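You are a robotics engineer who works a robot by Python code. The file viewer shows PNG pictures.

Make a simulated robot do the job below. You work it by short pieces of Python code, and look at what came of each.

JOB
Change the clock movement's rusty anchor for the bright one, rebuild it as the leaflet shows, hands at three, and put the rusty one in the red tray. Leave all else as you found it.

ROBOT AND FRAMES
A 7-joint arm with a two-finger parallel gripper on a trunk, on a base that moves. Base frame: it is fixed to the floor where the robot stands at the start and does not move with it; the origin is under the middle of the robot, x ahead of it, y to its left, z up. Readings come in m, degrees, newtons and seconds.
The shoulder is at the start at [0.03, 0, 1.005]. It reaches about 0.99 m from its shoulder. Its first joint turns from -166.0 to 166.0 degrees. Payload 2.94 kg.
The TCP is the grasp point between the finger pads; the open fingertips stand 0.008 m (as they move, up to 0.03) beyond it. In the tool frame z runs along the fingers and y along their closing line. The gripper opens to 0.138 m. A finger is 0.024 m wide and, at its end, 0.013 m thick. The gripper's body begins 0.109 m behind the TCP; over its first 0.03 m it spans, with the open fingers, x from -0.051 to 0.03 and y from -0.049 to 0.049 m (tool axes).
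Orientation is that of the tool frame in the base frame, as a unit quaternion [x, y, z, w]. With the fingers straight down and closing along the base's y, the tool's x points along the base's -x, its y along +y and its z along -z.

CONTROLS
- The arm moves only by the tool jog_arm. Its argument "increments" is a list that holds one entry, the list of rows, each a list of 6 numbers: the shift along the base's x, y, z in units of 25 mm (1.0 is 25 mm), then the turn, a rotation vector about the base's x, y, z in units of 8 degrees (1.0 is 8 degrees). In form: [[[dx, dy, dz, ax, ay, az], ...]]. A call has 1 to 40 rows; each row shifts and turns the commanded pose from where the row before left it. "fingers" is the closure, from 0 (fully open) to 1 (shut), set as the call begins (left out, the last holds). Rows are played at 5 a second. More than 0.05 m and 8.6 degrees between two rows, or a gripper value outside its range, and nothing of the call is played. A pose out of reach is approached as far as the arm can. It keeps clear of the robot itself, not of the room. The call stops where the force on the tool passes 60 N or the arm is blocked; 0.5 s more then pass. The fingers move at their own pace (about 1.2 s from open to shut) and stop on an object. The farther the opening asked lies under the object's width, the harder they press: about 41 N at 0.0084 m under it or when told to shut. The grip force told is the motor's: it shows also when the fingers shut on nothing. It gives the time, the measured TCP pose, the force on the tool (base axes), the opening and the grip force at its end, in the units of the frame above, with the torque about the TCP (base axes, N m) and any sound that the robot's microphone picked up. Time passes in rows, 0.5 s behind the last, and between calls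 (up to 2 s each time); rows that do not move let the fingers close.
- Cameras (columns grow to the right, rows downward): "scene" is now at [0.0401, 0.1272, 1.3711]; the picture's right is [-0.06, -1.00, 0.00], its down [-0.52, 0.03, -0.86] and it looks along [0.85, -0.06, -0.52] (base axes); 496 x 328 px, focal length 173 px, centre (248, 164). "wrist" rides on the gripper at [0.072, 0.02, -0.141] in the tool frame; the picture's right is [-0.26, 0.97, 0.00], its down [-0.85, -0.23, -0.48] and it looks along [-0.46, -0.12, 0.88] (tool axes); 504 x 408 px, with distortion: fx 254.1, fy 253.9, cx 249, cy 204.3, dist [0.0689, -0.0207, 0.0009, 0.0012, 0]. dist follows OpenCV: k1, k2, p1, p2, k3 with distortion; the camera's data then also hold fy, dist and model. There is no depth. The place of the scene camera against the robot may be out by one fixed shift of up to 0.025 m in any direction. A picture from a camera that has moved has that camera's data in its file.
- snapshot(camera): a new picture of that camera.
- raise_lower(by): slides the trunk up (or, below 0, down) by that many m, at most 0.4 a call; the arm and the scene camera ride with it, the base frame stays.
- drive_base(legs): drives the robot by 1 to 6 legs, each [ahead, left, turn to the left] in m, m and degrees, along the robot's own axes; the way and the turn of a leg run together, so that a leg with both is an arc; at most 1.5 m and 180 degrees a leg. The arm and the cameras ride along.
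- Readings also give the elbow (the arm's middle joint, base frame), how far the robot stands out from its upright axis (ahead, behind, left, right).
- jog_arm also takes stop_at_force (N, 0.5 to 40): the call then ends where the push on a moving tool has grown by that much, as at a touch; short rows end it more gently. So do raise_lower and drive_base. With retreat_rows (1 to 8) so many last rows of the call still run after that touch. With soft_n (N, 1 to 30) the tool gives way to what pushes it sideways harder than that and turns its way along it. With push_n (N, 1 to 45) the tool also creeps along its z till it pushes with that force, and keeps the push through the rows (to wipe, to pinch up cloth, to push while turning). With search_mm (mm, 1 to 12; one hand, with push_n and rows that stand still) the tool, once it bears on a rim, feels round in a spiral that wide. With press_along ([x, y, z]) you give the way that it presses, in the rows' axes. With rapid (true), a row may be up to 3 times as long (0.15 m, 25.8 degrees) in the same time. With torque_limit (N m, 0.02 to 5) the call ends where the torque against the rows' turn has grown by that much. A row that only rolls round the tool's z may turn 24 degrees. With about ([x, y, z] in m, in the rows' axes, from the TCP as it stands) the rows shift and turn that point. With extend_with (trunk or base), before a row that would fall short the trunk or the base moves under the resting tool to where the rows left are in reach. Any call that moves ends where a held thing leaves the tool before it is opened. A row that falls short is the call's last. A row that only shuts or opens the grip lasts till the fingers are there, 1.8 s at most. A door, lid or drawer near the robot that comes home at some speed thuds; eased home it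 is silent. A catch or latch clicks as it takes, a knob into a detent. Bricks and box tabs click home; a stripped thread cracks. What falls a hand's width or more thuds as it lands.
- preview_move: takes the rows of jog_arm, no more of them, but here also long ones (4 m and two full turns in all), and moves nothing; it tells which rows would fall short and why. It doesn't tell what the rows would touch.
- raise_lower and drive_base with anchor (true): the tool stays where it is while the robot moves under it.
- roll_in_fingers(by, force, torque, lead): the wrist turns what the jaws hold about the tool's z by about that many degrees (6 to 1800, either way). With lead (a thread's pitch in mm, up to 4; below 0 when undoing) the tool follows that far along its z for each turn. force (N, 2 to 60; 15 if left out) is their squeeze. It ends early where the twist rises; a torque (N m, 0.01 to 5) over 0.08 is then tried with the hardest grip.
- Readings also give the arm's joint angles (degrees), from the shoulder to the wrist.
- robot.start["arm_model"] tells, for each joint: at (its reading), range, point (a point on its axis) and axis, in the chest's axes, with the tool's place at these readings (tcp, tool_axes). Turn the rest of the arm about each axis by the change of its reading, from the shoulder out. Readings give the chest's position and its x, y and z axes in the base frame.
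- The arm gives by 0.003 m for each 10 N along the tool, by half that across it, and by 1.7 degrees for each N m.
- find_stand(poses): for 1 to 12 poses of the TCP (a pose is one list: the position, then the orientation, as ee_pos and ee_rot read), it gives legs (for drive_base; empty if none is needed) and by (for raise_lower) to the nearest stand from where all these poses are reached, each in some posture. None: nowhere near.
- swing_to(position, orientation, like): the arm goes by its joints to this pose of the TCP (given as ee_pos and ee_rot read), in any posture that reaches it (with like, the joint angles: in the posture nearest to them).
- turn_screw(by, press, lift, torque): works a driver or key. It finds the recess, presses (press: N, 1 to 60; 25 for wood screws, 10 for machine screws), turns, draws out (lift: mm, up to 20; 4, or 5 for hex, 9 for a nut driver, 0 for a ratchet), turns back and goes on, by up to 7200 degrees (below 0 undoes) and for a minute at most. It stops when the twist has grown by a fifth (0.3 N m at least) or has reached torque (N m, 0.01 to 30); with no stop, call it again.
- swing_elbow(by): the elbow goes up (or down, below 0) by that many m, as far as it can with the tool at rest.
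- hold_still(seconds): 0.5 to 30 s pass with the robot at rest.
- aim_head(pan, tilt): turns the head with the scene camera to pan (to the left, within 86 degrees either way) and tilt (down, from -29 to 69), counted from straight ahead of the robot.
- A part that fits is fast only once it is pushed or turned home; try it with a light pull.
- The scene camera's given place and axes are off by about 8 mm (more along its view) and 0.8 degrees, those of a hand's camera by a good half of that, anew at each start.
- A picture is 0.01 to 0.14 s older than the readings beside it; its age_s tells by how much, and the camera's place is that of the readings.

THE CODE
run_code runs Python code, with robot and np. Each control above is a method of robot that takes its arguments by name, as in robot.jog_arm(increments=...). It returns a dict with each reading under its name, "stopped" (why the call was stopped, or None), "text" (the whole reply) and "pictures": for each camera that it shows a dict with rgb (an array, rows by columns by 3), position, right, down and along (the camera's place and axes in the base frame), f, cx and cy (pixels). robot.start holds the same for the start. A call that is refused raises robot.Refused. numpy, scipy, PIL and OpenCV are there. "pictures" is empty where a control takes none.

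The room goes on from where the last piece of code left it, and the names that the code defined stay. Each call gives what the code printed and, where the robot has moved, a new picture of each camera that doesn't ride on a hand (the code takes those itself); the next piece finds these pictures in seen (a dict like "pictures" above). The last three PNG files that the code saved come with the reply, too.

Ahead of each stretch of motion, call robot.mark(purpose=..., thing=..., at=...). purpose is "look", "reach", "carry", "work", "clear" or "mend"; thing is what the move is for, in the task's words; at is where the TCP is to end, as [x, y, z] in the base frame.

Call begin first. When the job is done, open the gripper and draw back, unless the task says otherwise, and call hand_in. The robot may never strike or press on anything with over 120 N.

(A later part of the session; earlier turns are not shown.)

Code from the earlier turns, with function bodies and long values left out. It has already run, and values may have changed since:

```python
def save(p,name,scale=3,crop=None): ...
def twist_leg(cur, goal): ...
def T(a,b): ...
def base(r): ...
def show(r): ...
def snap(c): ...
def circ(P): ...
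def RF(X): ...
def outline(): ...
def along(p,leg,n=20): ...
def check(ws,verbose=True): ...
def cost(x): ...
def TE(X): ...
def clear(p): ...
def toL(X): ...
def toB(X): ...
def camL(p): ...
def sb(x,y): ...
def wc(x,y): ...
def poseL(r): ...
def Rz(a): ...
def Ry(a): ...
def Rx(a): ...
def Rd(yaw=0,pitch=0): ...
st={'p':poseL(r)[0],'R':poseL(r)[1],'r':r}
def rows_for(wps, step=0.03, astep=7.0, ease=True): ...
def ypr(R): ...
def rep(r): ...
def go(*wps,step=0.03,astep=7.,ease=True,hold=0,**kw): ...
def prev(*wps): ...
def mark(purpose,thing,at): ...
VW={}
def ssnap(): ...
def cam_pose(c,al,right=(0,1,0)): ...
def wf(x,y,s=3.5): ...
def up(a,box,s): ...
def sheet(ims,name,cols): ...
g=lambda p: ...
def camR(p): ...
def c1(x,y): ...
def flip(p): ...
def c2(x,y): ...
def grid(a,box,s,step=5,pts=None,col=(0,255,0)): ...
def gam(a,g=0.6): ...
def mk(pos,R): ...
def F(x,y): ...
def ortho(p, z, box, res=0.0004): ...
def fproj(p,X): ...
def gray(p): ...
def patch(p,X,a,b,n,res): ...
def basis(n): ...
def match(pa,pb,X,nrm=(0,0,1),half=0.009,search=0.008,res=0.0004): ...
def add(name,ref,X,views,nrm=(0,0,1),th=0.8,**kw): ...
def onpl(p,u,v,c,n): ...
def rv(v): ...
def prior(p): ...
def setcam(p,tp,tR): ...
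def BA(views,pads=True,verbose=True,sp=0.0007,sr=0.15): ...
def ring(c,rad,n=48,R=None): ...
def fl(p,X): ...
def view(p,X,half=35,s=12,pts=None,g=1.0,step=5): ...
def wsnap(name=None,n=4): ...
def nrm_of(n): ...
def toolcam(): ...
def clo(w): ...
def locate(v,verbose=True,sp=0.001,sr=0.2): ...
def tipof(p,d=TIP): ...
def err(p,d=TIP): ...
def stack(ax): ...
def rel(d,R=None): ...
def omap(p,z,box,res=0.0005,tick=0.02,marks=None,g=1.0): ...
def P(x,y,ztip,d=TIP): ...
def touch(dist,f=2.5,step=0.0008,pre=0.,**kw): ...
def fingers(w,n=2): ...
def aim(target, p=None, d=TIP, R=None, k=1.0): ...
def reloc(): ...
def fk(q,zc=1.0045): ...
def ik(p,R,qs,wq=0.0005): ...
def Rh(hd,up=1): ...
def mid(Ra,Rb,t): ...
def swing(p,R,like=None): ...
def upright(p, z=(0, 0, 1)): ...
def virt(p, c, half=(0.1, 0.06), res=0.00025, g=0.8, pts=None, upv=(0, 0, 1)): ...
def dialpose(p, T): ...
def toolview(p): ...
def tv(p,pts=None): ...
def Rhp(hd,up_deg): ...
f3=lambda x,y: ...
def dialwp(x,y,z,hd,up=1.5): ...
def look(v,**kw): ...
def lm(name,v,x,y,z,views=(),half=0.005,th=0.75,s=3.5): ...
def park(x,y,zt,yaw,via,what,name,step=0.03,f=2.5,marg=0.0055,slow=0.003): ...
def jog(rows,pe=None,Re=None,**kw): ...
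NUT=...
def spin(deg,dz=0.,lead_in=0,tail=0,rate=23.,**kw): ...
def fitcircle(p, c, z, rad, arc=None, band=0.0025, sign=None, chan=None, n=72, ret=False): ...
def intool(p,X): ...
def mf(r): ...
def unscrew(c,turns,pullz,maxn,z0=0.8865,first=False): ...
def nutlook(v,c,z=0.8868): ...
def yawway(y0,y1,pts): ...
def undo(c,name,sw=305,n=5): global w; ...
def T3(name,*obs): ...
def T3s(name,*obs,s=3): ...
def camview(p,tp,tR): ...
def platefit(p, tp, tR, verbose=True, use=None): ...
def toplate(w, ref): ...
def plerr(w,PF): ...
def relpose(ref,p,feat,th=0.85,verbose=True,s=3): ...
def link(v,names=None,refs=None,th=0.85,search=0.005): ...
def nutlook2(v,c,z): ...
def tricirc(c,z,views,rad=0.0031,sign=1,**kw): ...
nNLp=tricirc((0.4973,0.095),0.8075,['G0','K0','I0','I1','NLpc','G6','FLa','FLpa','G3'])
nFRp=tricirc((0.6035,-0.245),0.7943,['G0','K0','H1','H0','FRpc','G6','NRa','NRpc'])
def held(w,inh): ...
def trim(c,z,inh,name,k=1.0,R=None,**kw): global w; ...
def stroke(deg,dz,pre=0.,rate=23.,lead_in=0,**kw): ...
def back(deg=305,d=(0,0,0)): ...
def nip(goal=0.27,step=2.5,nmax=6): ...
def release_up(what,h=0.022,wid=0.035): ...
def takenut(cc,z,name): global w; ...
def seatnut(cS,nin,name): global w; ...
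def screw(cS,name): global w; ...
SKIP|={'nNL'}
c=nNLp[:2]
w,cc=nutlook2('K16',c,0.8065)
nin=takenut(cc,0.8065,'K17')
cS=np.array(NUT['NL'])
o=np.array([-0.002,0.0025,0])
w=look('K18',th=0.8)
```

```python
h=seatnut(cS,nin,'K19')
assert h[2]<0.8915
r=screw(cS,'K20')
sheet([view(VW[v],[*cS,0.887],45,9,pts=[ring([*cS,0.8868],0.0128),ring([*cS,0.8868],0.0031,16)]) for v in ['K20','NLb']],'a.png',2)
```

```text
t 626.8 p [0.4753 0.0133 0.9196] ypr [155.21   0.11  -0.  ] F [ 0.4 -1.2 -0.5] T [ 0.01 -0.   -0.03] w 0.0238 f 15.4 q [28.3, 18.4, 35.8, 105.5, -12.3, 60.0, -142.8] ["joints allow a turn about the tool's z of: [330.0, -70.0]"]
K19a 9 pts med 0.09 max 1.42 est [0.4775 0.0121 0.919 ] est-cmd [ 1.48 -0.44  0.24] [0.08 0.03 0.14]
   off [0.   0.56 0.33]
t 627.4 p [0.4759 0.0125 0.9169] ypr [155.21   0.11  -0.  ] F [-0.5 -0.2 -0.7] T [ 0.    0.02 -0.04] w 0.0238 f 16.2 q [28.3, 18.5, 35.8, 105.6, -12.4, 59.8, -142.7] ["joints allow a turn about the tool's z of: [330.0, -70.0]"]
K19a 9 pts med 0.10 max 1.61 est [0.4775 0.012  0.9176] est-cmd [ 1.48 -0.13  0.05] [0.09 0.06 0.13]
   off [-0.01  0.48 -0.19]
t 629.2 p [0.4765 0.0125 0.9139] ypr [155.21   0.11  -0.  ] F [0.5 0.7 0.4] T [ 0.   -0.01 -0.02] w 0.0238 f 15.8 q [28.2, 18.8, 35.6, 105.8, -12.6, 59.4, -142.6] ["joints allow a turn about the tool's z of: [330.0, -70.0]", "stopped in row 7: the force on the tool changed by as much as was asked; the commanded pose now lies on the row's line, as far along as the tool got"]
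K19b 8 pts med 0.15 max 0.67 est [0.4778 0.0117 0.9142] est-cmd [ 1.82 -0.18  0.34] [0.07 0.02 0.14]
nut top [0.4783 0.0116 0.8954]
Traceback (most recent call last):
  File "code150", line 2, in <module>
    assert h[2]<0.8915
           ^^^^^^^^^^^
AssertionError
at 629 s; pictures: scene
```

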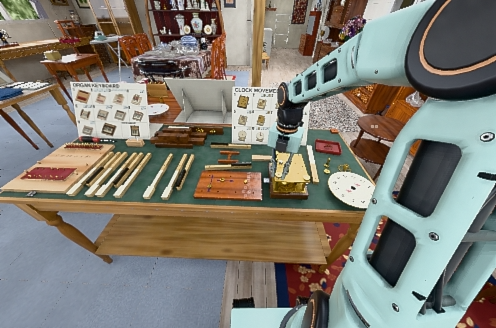

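```python
sheet([view(VW[v],held(VW[v],nin),28,11,pts=[ring([*cS,0.8845],0.0028,16)]) for v in ['K18','K19a','K19b']],'a.png',3)
for v in ['K0','G0','G1','G3','J9']:
    print(v,fitcircle(VW[v],cS,0.8845,0.0025,band=0.001,chan=[-1,-1,2.0],sign=-1))
print(fitcircle(VW['NLb'],cS,0.8868,0.0031,band=0.001,sign=1),fitcircle(VW['NLa'],cS,0.8868,0.0031,band=0.001,sign=1))
```

```text
K0 (array([0.4769, 0.0106]), np.float64(0.0033978264200843415), 0.07944210448342388)
G0 (array([0.4769, 0.0103]), np.float64(0.0032737329012338507), 0.11184962459267855)
G1 (array([0.477 , 0.0106]), np.float64(0.003142634741144444), 0.0944196697300267)
G3 (array([0.4771, 0.0107]), np.float64(0.0030964611134634682), 0.08776791423724176)
J9 (array([0.4769, 0.0102]), np.float64(0.0030786772898917843), 0.07812250251484298)
(array([0.4784, 0.0117]), np.float64(0.0032571699912963517), 0.048143213183467364) (array([0.4783, 0.0115]), np.float64(0.003250091372270411), 0.004329383725911471)
at 629 s; pictures: a.png
```

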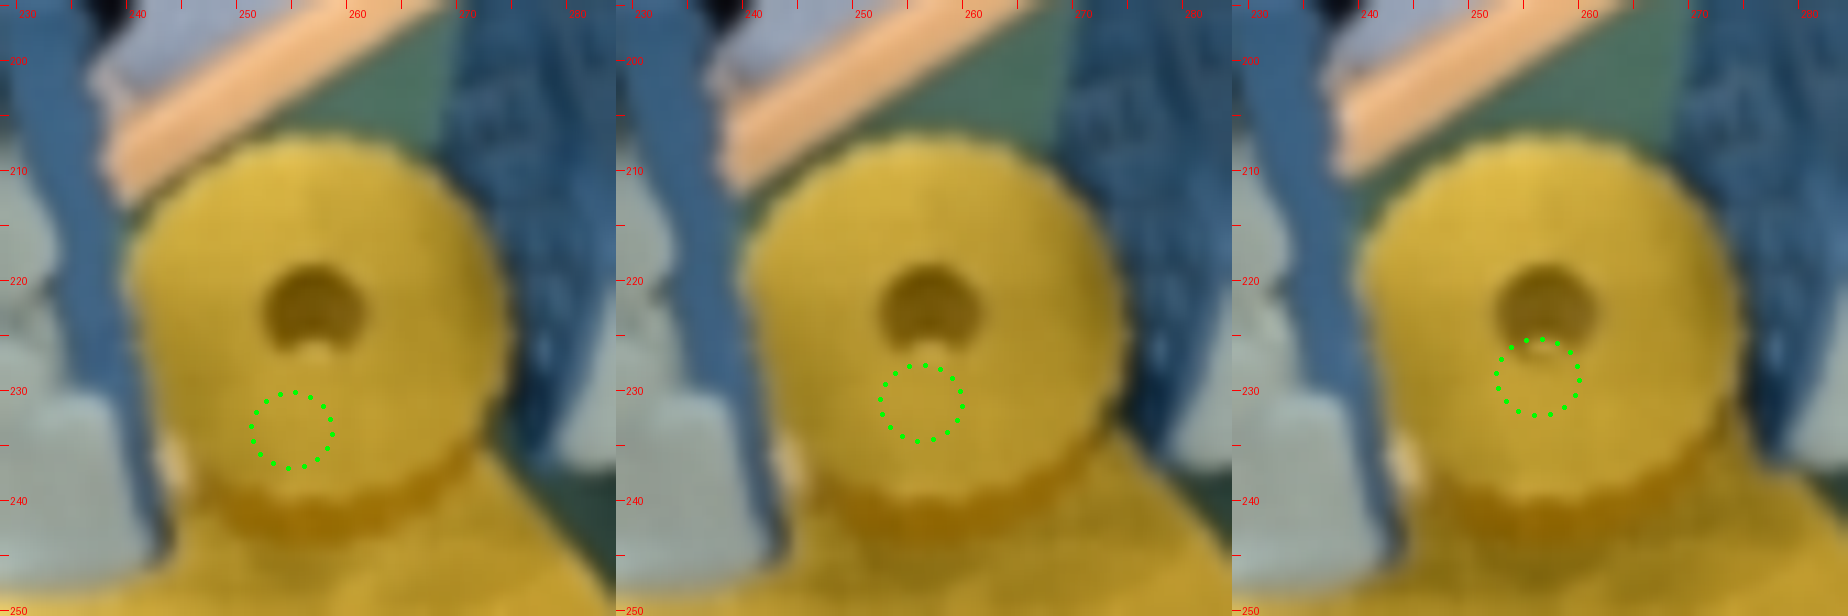

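```python
r=go(rel([0,0,-0.0015]),step=0.0005,ease=False,hold=3);print(mf(r))
w=look('K19c',th=0.8);print('nut top',held(w,nin))
```

```text
t 630.5 p [0.4752 0.0116 0.9123] ypr [155.21   0.11  -0.  ] F [-0.2 -0.2  0.4] T [-0.02  0.02 -0.03] w 0.0238 f 15.6 q [28.1, 18.9, 35.6, 105.9, -12.7, 59.2, -142.5] ['mean force: [0.0, 0.21, -0.59]', "joints allow a turn about the tool's z of: [330.0, -70.0]"]
[-0.1012 -0.184  -0.59  ]
K19c 8 pts med 0.13 max 0.60 est [0.4778 0.0117 0.9131] est-cmd [ 1.86 -0.18  0.67] [0.09 0.04 0.12]
nut top [0.4784 0.0116 0.8942]
at 631 s; pictures: scene
```

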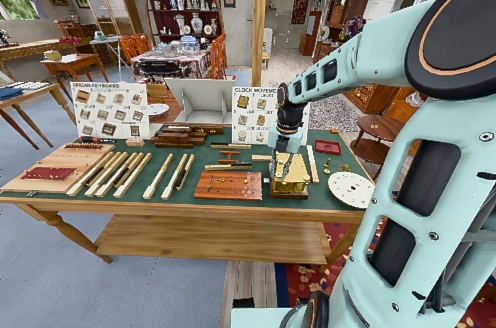

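```python
r=go(rel([0,0,-0.007]),step=0.0008,ease=False,stop_at_force=3)
w=look('K19d',th=0.8);h=held(w,nin);print('nut top',h)
assert h[2]<0.8915 and r['stopped']
r=screw(cS,'K20')
sheet([view(VW[v],[*cS,0.887],45,9,pts=[ring([*cS,0.8868],0.0128),ring([*cS,0.8868],0.0031,16)]) for v in ['K20','NLb']],'a.png',2)
```

```text
t 632.6 p [0.4762 0.0115 0.909 ] ypr [155.21   0.12   0.11] F [-0.6  0.3 -0.7] T [-0.02  0.03  0.01] w 0.0238 f 15.9 q [28.0, 19.2, 35.5, 106.3, -13.0, 58.7, -142.3] ["joints allow a turn about the tool's z of: [330.0, -70.0]", "stopped in row 8: the force on the tool changed by as much as was asked; the commanded pose now lies on the row's line, as far along as the tool got"]
K19d 8 pts med 0.11 max 0.68 est [0.4773 0.0114 0.909 ] est-cmd [ 1.37 -0.48  0.04] [-0.01  0.07  0.17]
nut top [0.4779 0.0113 0.8902]
t 636.0 p [0.4754 0.0101 0.9067] ypr [-150.23    0.17    0.3 ] F [-0.2 -2.9  2.4] T [-0.04  0.02 -0.01] w 0.0238 f 15.6 q [-14.8, 16.8, -15.6, 106.6, 4.9, 57.3, 147.3] ["joints allow a turn about the tool's z of: [30.0, -360.0]"]
t 640.2 p [0.4766 0.0125 0.9087] ypr [155.79  -0.     0.  ] F [ 0.2 -0.3 -0.8] T [-0.01 -0.03  0.03] w 0.0345 f 0.1 q [24.8, 18.5, 31.4, 106.4, -11.3, 58.2, -144.4] ["joints allow a turn about the tool's z of: [330.0, -70.0]"]
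t 644.3 p [0.4763 0.0114 0.9066] ypr [-149.98    0.16    0.04] F [ 2.  -2.1 -0.3] T [0.02 0.02 0.01] w 0.0245 f 20.4 q [-14.5, 16.9, -15.4, 106.4, 5.1, 57.4, 147.0] ["joints allow a turn about the tool's z of: [30.0, -360.0]"]
t 648.2 p [0.475  0.0118 0.9065] ypr [155.79  -0.     0.  ] F [-0.2  0.6  0.2] T [-0.03 -0.03  0.  ] w 0.0341 f 0.1 q [25.0, 18.6, 31.7, 106.5, -11.4, 58.0, -144.3] ["joints allow a turn about the tool's z of: [330.0, -70.0]"]
t 652.2 p [0.476  0.0116 0.9045] ypr [-150.13    0.06    0.1 ] F [ 1.6 -3.4  0.5] T [-0.02  0.05  0.04] w 0.0246 f 19.1 q [-17.0, 17.3, -18.4, 106.4, 6.3, 57.4, 146.1] ["joints allow a turn about the tool's z of: [30.0, -360.0]"]
t 656.0 p [0.4755 0.0128 0.9057] ypr [155.56   0.01   0.23] F [-0.4  0.6  0.3] T [-0.02  0.   -0.05] w 0.0344 f 0.1 q [25.6, 19.0, 32.7, 106.4, -12.2, 58.1, -143.4] ["joints allow a turn about the tool's z of: [360.0, -70.0]"]
t 660.1 p [0.4774 0.0107 0.904 ] ypr [-150.13    0.1    -0.06] F [ 2.4 -2.9  0. ] T [-0.02  0.05  0.04] w 0.0242 f 19.7 q [-16.6, 17.5, -18.0, 106.4, 6.4, 57.2, 146.1] ["joints allow a turn about the tool's z of: [30.0, -360.0]"]
t 663.9 p [0.4758 0.0119 0.9039] ypr [155.56   0.11  -0.12] F [-0.6 -0.3 -0.9] T [-0.02 -0.04  0.03] w 0.0344 f 0.1 q [25.6, 19.0, 32.5, 106.6, -11.8, 57.7, -143.7] ["joints allow a turn about the tool's z of: [360.0, -70.0]"]
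t 674.7 p [0.4773 0.0128 0.9036] ypr [-126.18   -0.01    0.16] F [3.4 0.  0.4] T [-0.   -0.02  0.01] w 0.025 f 26.5 q [-13.7, 17.1, -14.4, 106.8, 5.0, 56.5, 123.4] ["joints allow a turn about the tool's z of: [50.0, -350.0]"]
K20 10 pts med 0.27 max 0.65 est [0.4793 0.0129 0.9039] est-cmd [ 3.06  1.68 -2.06] [-0.06 -0.14  0.16]
tip [0.4794 0.0129 0.8759]
at 675 s; pictures: scene, a.png
```

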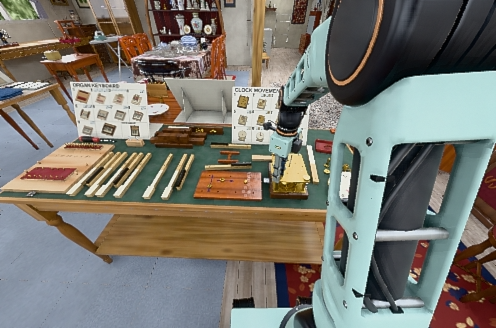

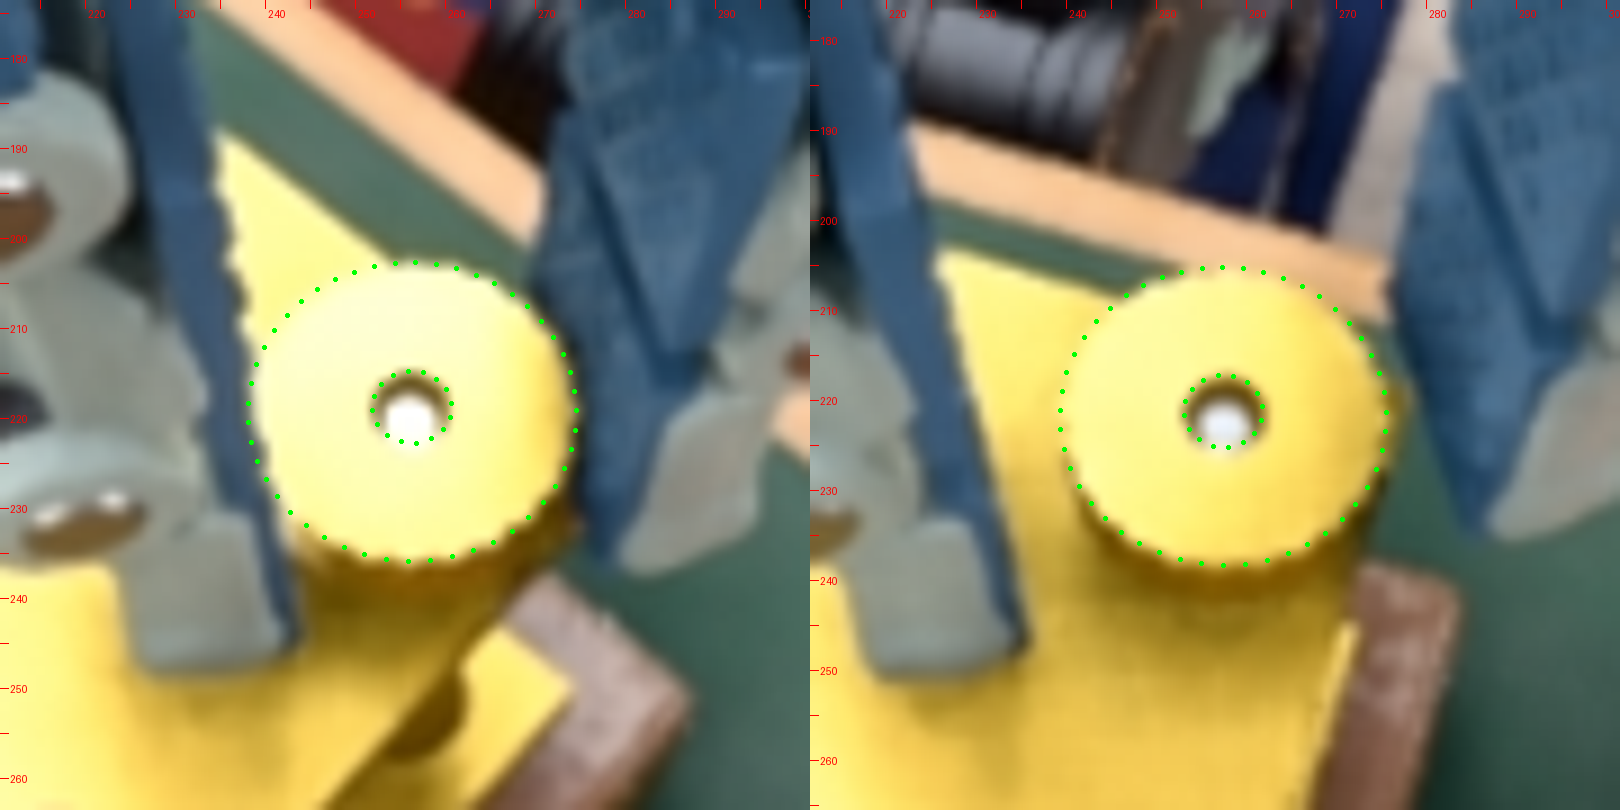

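```python
r=back(46,(0,0,0.0008))
r=fingers(0.012,2)
r=nip(goal=0.25,step=3,nmax=3)
w=look('K21',th=0.8);print('tip',tipof(w))
```

```text
t 676.2 p [0.4757 0.0135 0.904 ] ypr [-80.14   0.15  -0.05] F [-0.1 -0.4 -0.8] T [-0.03 -0.01  0.01] w 0.0346 f 0.1 q [-7.8, 16.7, -7.3, 106.6, 2.3, 57.0, 79.6] ["joints allow a turn about the tool's z of: [100.0, -310.0]"]
t 677.2 p [0.4763 0.0137 0.9035] ypr [-80.24   0.15  -0.05] F [ 2.  -0.3 -0.2] T [-0.01 -0.05 -0.04] w 0.0253 f 40.8 q [-7.8, 16.7, -7.3, 106.6, 2.4, 56.8, 79.7] ['mean force: [-1.22, -0.57, 0.06]', "joints allow a turn about the tool's z of: [100.0, -310.0]"]
t 677.7 p [0.4762 0.0131 0.9043] ypr [-83.06  -0.     0.26] F [ 3.3  0.9 -0.1] T [ 0.01 -0.05 -0.1 ] w 0.0248 f 40.7 q [-8.2, 16.6, -7.7, 106.9, 2.6, 56.5, 82.4] ["joints allow a turn about the tool's z of: [140.0, -310.0]"]
t 678.3 p [0.4763 0.0129 0.904 ] ypr [-86.29  -0.06   0.1 ] F [ 3.6 -0.6  0.1] T [ 0.02 -0.05 -0.1 ] w 0.0243 f 41.0 q [-8.5, 16.7, -8.2, 106.8, 2.9, 56.6, 85.4] ["joints allow a turn about the tool's z of: [90.0, -310.0]"]
t 678.7 p [0.4763 0.0131 0.9039] ypr [-88.39  -0.01   0.26] F [ 3.3  0.8 -0.7] T [ 0.01 -0.03  0.16] w 0.0237 f 40.4 q [-8.8, 16.6, -8.6, 106.9, 3.1, 56.4, 87.3] ["joints allow a turn about the tool's z of: [90.0, -310.0]"]
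K21 3 pts med 0.06 max 0.11 est [0.4783 0.0142 0.9048] est-cmd [ 2.06  2.98 -1.89] [-0.13 -0.02  0.96]
tip [0.4783 0.0141 0.8768]
at 679 s; pictures: scene
```

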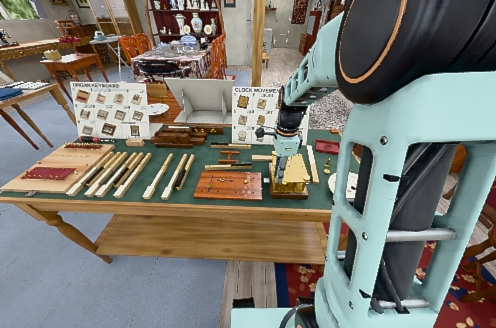

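```python
r=nip(goal=0.28,step=1.5,nmax=4)
```

```text
t 679.1 p [0.4765 0.0128 0.9039] ypr [-89.98  -0.16   0.04] F [4.2 3.1 0.2] T [ 0.04 -0.17  0.26] w 0.0237 f 41.0 q [-8.9, 16.8, -8.8, 106.6, 3.3, 56.8, 88.6] ["joints allow a turn about the tool's z of: [90.0, -320.0]"]
t 679.5 p [0.4765 0.0128 0.9039] ypr [-91.47  -0.16   0.04] F [ 2.6  1.  -0.5] T [-0.02 -0.02  0.29] w 0.0237 f 41.3 q [-9.1, 16.8, -9.0, 106.7, 3.3, 56.7, 90.1] ["joints allow a turn about the tool's z of: [90.0, -320.0]"]
at 679 s; pictures: scene
```

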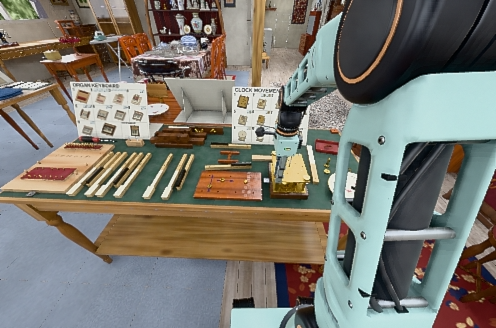

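```python
SKIP|={'nFR'}
r=release_up('plate nut')
w=look('K22',th=0.8);print(poseL(r)[0]-st['p'])
st['p']=st['p']+0.8*(poseL(r)[0]-st['p']);st['R']=Rd(ypr(st['R'])[0]) if False else st['R']
c=nFRp[:2];mark('reach','plate nut',P(*c,0.785));o=np.array([0.0,0.0,0])
r=go((P(0.48,0.005,0.935),Rd(-85)),(P(0.495,-0.025,0.958),Rd(-72)),(P(0.545,-0.12,0.955),Rd(-40)),(P(0.593,-0.225,0.895),Rd(-10)),(P(*c,0.845)+o,Rd(0)),(P(*c,0.825)+o,Rd(0)),(P(*c,0.804)+o,Rd(0)),step=0.032,astep=8.2,hold=1)
w,cc=nutlook2('K23',c,0.794)
save(flip(w),'a.png',2.5)
```

```text
t 681.0 p [0.4756 0.0131 0.9261] ypr [-92.14  -0.26  -0.02] F [ 0.5 -0.1 -0.4] T [0.03 0.01 0.03] w 0.0363 f 0.1 q [-9.4, 15.1, -9.3, 104.9, 3.0, 60.1, 91.1] ["joints allow a turn about the tool's z of: [90.0, -320.0]"]
K22 6 pts med 0.17 max 0.49 est [0.4776 0.014  0.9272] est-cmd [ 1.32  2.79 -1.52] [0.05 0.05 0.28]
[-0.0006  0.0019 -0.0026]
t 684.6 p [ 0.6042 -0.2456  0.831 ] ypr [ 0.63 -0.    0.  ] F [0.3 0.2 0.2] T [-0.   -0.01  0.02] w 0.0363 f 0.2 q [24.2, 48.6, 2.0, 65.8, -1.6, 65.8, -22.9] ["joints allow a turn about the tool's z of: [220.0, -170.0]"]
K23 5 pts med 0.12 max 0.33 est [ 0.604  -0.2437  0.8324] est-cmd [0.04 1.41 0.41] [0.09 0.04 0.57]
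   nut [ 0.6041 -0.2451] 0.01281 0.09 hole [ 0.604  -0.2452] 0.00296 in tool [ 0.0274 -1.4802 38.4047] tip [ 0.604  -0.2437  0.8044]
at 685 s; pictures: scene, a.png
```

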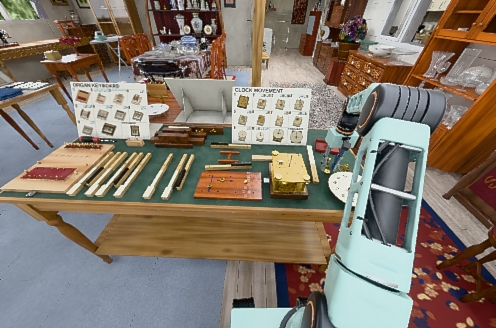

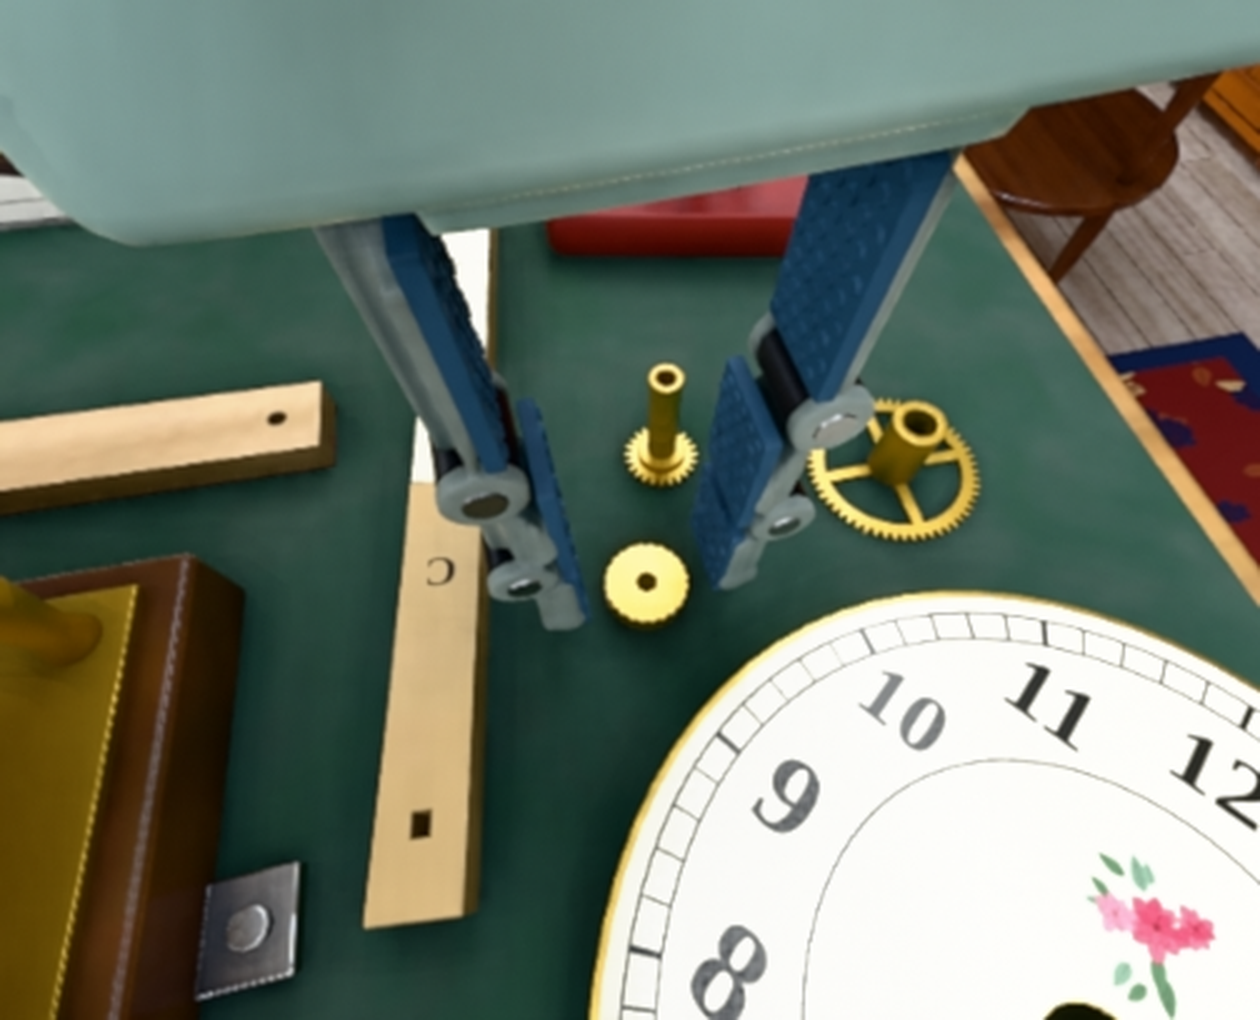

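```python
st['R']=Rz(0.5)@st['R']
nin=takenut(cc,0.794,'K24')
cS=np.array(NUT['FR']);mark('carry','plate nut',P(*cS,0.881));o=np.array([-0.001,0.0005,0])
r=go(rel([0,0,0.025]),(P(0.604,-0.238,0.85),Rd(25)),(P(0.607,-0.205,0.895),Rd(70)),(P(0.613,-0.14,0.913),Rd(125)),(P(*cS,0.906)+o,Rd(155)),(P(*cS,0.893)+o,Rd(155)),step=0.022,astep=8,hold=1)
w=look('K25',th=0.8);print('nut at',held(w,nin),cS)
view(w,held(w,nin),60,8,pts=[ring(held(w,nin),0.0128),ring(held(w,nin),0.0032,16)]).save('a.png')
```

```text
t 686.2 p [ 0.6036 -0.2466  0.8125] ypr [ 0.63 -0.    0.  ] F [ 0.   0.  -0.1] T [ 0.01 -0.   -0.02] w 0.0363 f 0.0 q [24.4, 50.0, 2.0, 66.4, -1.6, 63.8, -23.0] ["joints allow a turn about the tool's z of: [220.0, -170.0]"]
K24a 5 pts med 0.10 max 0.38 est [ 0.6043 -0.2458  0.8134] est-cmd [0.36 0.77 0.79] [0.1  0.08 0.04]
   nut [ 0.604  -0.2451] 0.0128 0.09 hole [ 0.6039 -0.2451] 0.00296 in tool [ 0.3097  0.716  19.3832] tip [ 0.6042 -0.2458  0.7854]
t 687.2 p [ 0.6037 -0.2466  0.8126] ypr [ 0.63 -0.    0.  ] F [-1.3 -0.2 -0.3] T [0.01 0.02 0.02] w 0.0257 f 23.4 q [24.4, 50.0, 2.0, 66.4, -1.6, 63.8, -23.0] ['mean force: [-0.04, 0.05, 0.14]', "joints allow a turn about the tool's z of: [220.0, -170.0]"]
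K24b 5 pts med 0.12 max 0.41 est [ 0.6043 -0.2459  0.8134] est-cmd [0.34 0.72 0.81] [0.08 0.05 0.03]
   nut [ 0.6041 -0.2459] 0.01276 0.09 hole [ 0.6041 -0.2459] 0.00303 in tool [ 0.1851 -0.0233 19.4015] tip [ 0.6042 -0.2458  0.7854]
t 692.4 p [ 0.6182 -0.0996  0.9211] ypr [154.75   0.11  -0.23] F [-0.2 -0.6 -0.8] T [-0.02  0.    0.01] w 0.0257 f 23.4 q [28.7, 42.5, 33.9, 68.4, -22.6, 75.5, -151.1] ["joints allow a turn about the tool's z of: [360.0, -30.0]"]
K25 13 pts med 0.22 max 1.12 est [ 0.6181 -0.0994  0.9215] est-cmd [ 2.33 -0.64  0.46] [ 0.3   0.03 -0.33]
nut at [ 0.6183 -0.0994  0.9021] [ 0.6168 -0.0993]
at 692 s; pictures: scene, a.png
```

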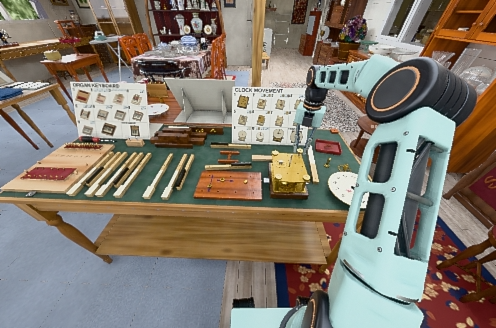

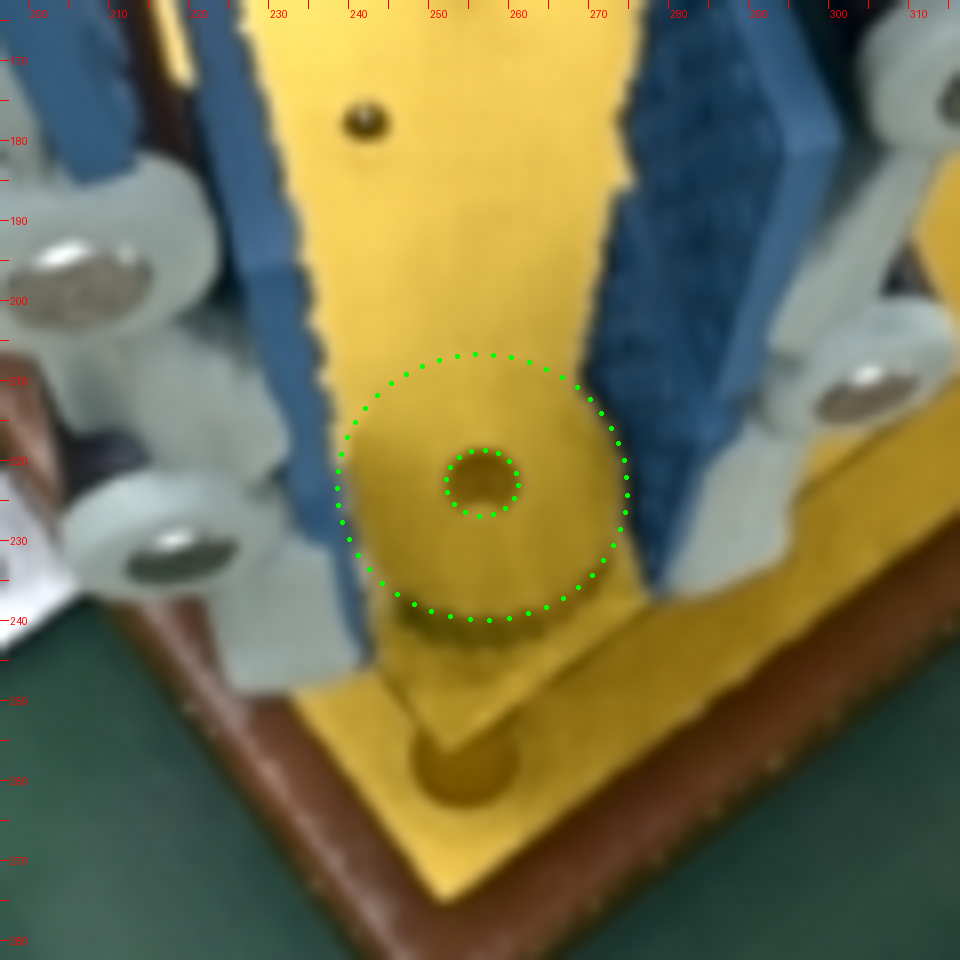

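```python
def screw(cS,name):
    global w
    mark('work','screw down the plate nut',P(*cS,0.8775))
    r=stroke(-305,-0.00085,pre=-0.0006,torque_limit=0.2)
    assert not r['stopped'] and np.linalg.norm(r['contact_force'])<9
    for k in range(3):
        f=mf(r);d=np.array([*(f[:2]*0.00005),0.001 if k==0 else 0.0005])
        r=back(305,d)
        r=stroke(-305,-0.00085,lead_in=1,fingers=clo(0.019),torque_limit=0.15)
        if r['stopped']: print('early stop',k);return r
        assert np.linalg.norm(r['contact_force'])<9
    r=back(305,(0,0,0.0005))
    a=[11.5]+[23]*7+[17,11,6]+[3]*25
    rows=[[0.]*6]*2+[[0.,0.,-x/360*0.001/0.025,0.,0.,-x/8] for x in a]
    r=jog(rows,st['p']+[0,0,-sum(a)/360*0.001],Rz(-sum(a))@st['R'],fingers=clo(0.012),torque_limit=0.3)
    w=look(name,th=0.8);print('tip',tipof(w))
    return r
e=trim(cS,0.8998,nin,'K26a',k=0.85,stop_at_force=3)
if np.hypot(*e[:2])>0.0006: e=trim(cS,0.8990,nin,'K26a',k=0.7,stop_at_force=3)
assert np.hypot(*e[:2])<0.0007
r=go(rel([-e[0]*0.5,-e[1]*0.5,-0.001]),rel([-e[0]*0.5,-e[1]*0.5,-0.0125]),step=0.001,ease=False,stop_at_force=3)
w=look('K26b',th=0.8);h=held(w,nin);print('nut top',h)
assert h[2]<0.8915 and r['stopped']
r=screw(cS,'K27')
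sheet([view(VW[v],[*cS,0.887],45,9,pts=[ring([*cS,0.8868],0.0128),ring([*cS,0.8868],0.0031,16)]) for v in ['K27','N2']],'a.png',2)
```

```text
t 692.9 p [ 0.6154 -0.1001  0.9189] ypr [154.75   0.11  -0.23] F [-0.2  0.2 -0.5] T [ 0.02 -0.01  0.  ] w 0.0257 f 23.4 q [28.9, 42.4, 33.9, 69.0, -22.6, 75.1, -151.0] ["joints allow a turn about the tool's z of: [360.0, -30.0]"]
K26a 13 pts med 0.16 max 1.23 est [ 0.6169 -0.0997  0.9192] est-cmd [ 2.37 -0.97  0.49] [ 0.29  0.   -0.41]
   off [ 0.27 -0.34  0.03]
t 695.6 p [ 0.6152 -0.0989  0.9111] ypr [154.75  -0.     0.  ] F [-0.2  1.3 -0.5] T [ 0.06 -0.04  0.  ] w 0.0257 f 23.7 q [28.8, 42.5, 33.6, 70.2, -22.9, 73.8, -150.6] ["joints allow a turn about the tool's z of: [360.0, -30.0]", "stopped in row 11: the force on the tool changed by as much as was asked; the commanded pose now lies on the row's line, as far along as the tool got"]
K26b 13 pts med 0.18 max 1.26 est [ 0.6165 -0.099   0.911 ] est-cmd [ 2.07 -0.48 -0.08] [-0.01 -0.03 -0.41]
nut top [ 0.6166 -0.0991  0.8916]
Traceback (most recent call last):
  File "code158", line 23, in <module>
    assert h[2]<0.8915 and r['stopped']
           ^^^^^^^^^^^^^^^^^^^^^^^^^^^^
AssertionError
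at 696 s; pictures: scene
```

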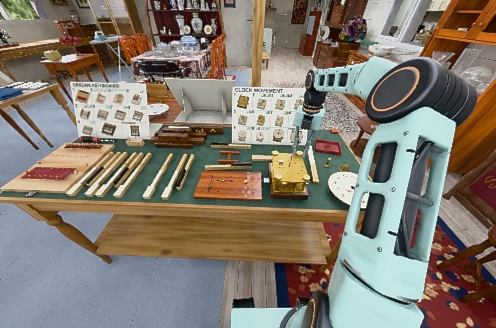

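```python
r=go(rel([0,0.0001,-0.0016]),step=0.0006,ease=False,hold=2);print(mf(r))
w=look('K26c',th=0.8);h=held(w,nin);print('nut top',h)
```

```text
t 696.7 p [ 0.6152 -0.099   0.9111] ypr [154.75  -0.     0.  ] F [1.1 3.  3. ] T [ 0.08 -0.01 -0.04] w 0.0257 f 23.1 q [28.8, 42.6, 33.7, 70.1, -22.9, 73.7, -150.6] ['mean force: [0.74, -2.09, 2.13]', "joints allow a turn about the tool's z of: [360.0, -30.0]"]
[0.3584 2.188  2.13  ]
K26c 13 pts med 0.21 max 1.25 est [ 0.6165 -0.0991  0.9111] est-cmd [ 2.12 -0.63  1.57] [ 0.06 -0.04 -0.43]
nut top [ 0.6167 -0.0991  0.8917]
at 697 s; pictures: scene
```

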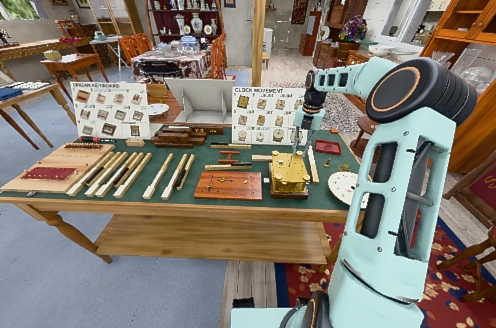

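```python
_stroke=stroke
def stroke(deg,dz,pre=0.,**kw): return _stroke(deg,dz,0.,**kw)
r=screw(cS,'K27');stroke=_stroke
sheet([view(VW[v],[*cS,0.887],45,9,pts=[ring([*cS,0.8868],0.0128),ring([*cS,0.8868],0.0031,16)]) for v in ['K27','N2']],'a.png',2)
```

```text
t 700.1 p [ 0.6159 -0.1001  0.9086] ypr [-150.23    0.1    -0.06] F [0.1 0.8 2.2] T [-0.02 -0.07  0.05] w 0.0241 f 18.1 q [-7.4, 42.0, -29.9, 70.0, 20.4, 73.2, 128.4] ["joints allow a turn about the tool's z of: [50.0, -330.0]"]
t 704.1 p [ 0.6155 -0.1003  0.9085] ypr [154.87  -0.     0.  ] F [ 0.5 -0.1  0. ] T [ 0.    0.   -0.01] w 0.0346 f 0.1 q [28.3, 42.5, 32.6, 70.1, -22.3, 73.6, -151.2] ["joints allow a turn about the tool's z of: [360.0, -30.0]"]
t 708.1 p [ 0.6159 -0.0981  0.9069] ypr [-150.39   -0.51    0.02] F [3.5 2.5 0.4] T [ 0.01 -0.2  -0.01] w 0.0245 f 19.7 q [-7.9, 41.9, -30.6, 70.5, 21.2, 72.7, 128.1] ["joints allow a turn about the tool's z of: [50.0, -330.0]"]
t 712.4 p [ 0.6155 -0.1002  0.9076] ypr [155.1    0.01   0.23] F [ 0.   0.9 -0.3] T [ 0.01 -0.02 -0.01] w 0.0347 f 0.1 q [27.9, 42.4, 32.0, 70.4, -22.1, 73.2, -151.4] ["joints allow a turn about the tool's z of: [360.0, -30.0]"]
t 716.2 p [ 0.616  -0.0986  0.9052] ypr [-150.49   -0.26    0.01] F [ 2.3  0.1 -0.3] T [-0.03 -0.05  0.02] w 0.0241 f 19.9 q [-8.2, 42.1, -31.1, 70.7, 21.5, 72.6, 127.9] ["joints allow a turn about the tool's z of: [50.0, -330.0]"]
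t 720.0 p [ 0.6148 -0.0994  0.9062] ypr [155.1  -0.    0. ] F [-0.2  0.2 -0.3] T [ 0.02  0.05 -0.02] w 0.0342 f 0.1 q [27.9, 42.3, 31.8, 70.5, -21.8, 73.0, -151.7] ["joints allow a turn about the tool's z of: [360.0, -30.0]"]
t 724.0 p [ 0.6152 -0.0995  0.9037] ypr [-150.49   -0.11   -0.2 ] F [ 3.1  0.8 -0.3] T [ 0.01 -0.09  0.01] w 0.0247 f 19.5 q [-8.3, 42.4, -31.4, 70.6, 21.8, 72.7, 127.7] ["joints allow a turn about the tool's z of: [50.0, -330.0]"]
t 727.9 p [ 0.6143 -0.0993  0.905 ] ypr [155.1    0.12   0.11] F [-0.3 -0.2 -0.5] T [ 0.01 -0.03  0.04] w 0.0342 f 0.1 q [27.7, 42.4, 31.6, 70.5, -21.7, 73.0, -151.7] ["joints allow a turn about the tool's z of: [360.0, -30.0]"]
t 737.0 p [ 0.6164 -0.099   0.9037] ypr [-105.89   -0.05    0.25] F [ 0.7 -0.5  0.2] T [-0.   -0.01 -0.04] w 0.0239 f 40.5 q [-3.6, 40.7, -22.6, 70.9, 15.3, 71.1, 86.8] ["joints allow a turn about the tool's z of: [100.0, -290.0]", 'stopped in row 32: the torque grew by the amount asked; the commanded pose is now the measured one']
K27 11 pts med 0.29 max 0.89 est [ 0.6173 -0.0992  0.9033] est-cmd [ 0.81 -0.2  -0.44] [-0.16  0.23 -0.14]
tip [ 0.6173 -0.0993  0.8753]
at 737 s; pictures: scene, a.png
```

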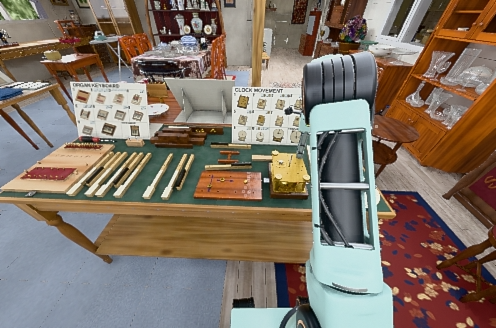

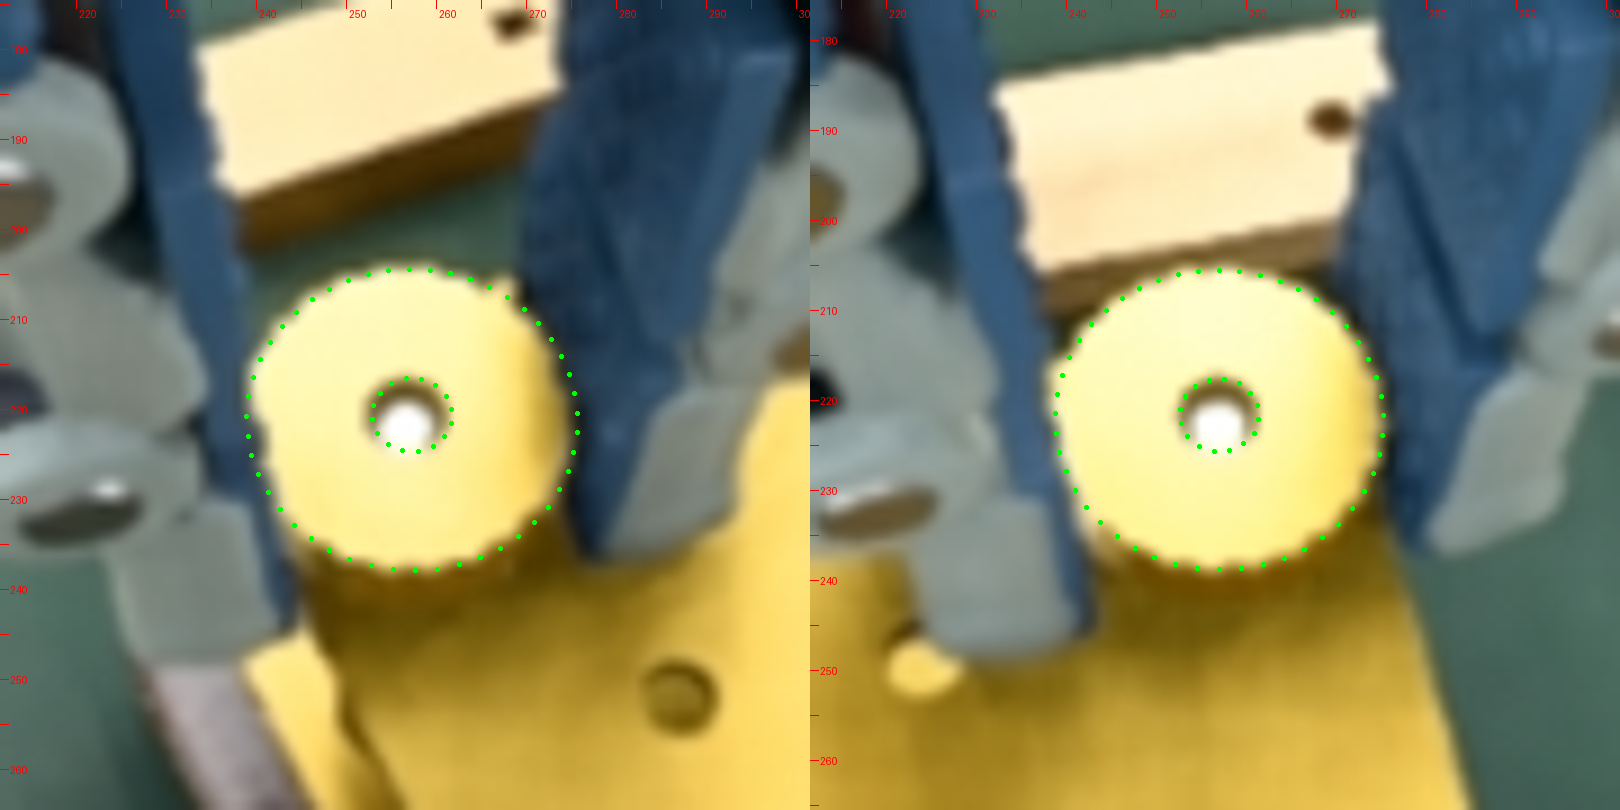

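```python
for v in ['F1','F2','F3','CPpb','CPpc','E1','E2','E3','HWpb','HWpc']:
    p=VW[v];print(v,tipof(p),np.round(ypr(p['eR']),2),p['w'],p['q'])
sheet([view(VW[v],tipof(VW[v])+[0,0,-0.008],52,6) for v in ['F1','F2','F3','CPpb','CPpc','K23']],'a.png',3)
sheet([view(VW[v],tipof(VW[v])+[0,0,-0.008],52,6) for v in ['E0','E1','E2','E3','HWpb','HWpc']],'b.png',3)
```

```text
F1 [ 0.5474 -0.0434  0.9018] [-0.08  0.04 -0.13] 0.0211 [33.9, 31.1, 41.3, 88.7, -21.6, 68.3, 11.4]
F2 [ 0.5468 -0.0445  0.902 ] [-0.09  0.14 -0.08] 0.0105 [34.2, 30.9, 41.3, 89.0, -21.5, 68.1, 11.2]
F3 [ 0.5469 -0.044   0.9724] [-0.07  0.04 -0.08] 0.0105 [33.8, 27.7, 41.9, 81.3, -18.5, 78.0, 8.8]
CPpb [ 0.6543 -0.2636  0.8081] [-0.18 -0.03  0.03] 0.0105 [34.6, 63.7, 34.2, 42.4, -30.8, 80.0, -11.9]
CPpc [ 0.6542 -0.2636  0.808 ] [-0.19 -0.03  0.03] 0.0243 [34.7, 63.7, 34.2, 42.4, -30.8, 80.0, -11.9]
E1 [ 0.5473 -0.0443  0.8973] [-0.07  0.04  0.02] 0.026 [33.2, 30.8, 39.9, 89.0, -20.8, 67.8, 10.7]
E2 [ 0.5472 -0.0433  0.8974] [-0.07  0.04 -0.02] 0.0173 [33.1, 30.8, 39.9, 89.0, -20.8, 67.8, 10.8]
E3 [ 0.5469 -0.0434  0.9612] [-0.08  0.03  0.02] 0.0173 [34.1, 28.1, 42.3, 82.4, -19.0, 76.7, 9.2]
HWpb [ 0.631  -0.3442  0.7952] [-0.03  0.03 -0.01] 0.0173 [39.1, 68.3, 33.5, 34.3, -31.1, 82.5, -20.7]
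HWpc [ 0.631  -0.3442  0.7952] [-0.03  0.03 -0.01] 0.0272 [39.1, 68.3, 33.5, 34.3, -31.1, 82.4, -20.7]
at 737 s; pictures: a.png, b.png
```

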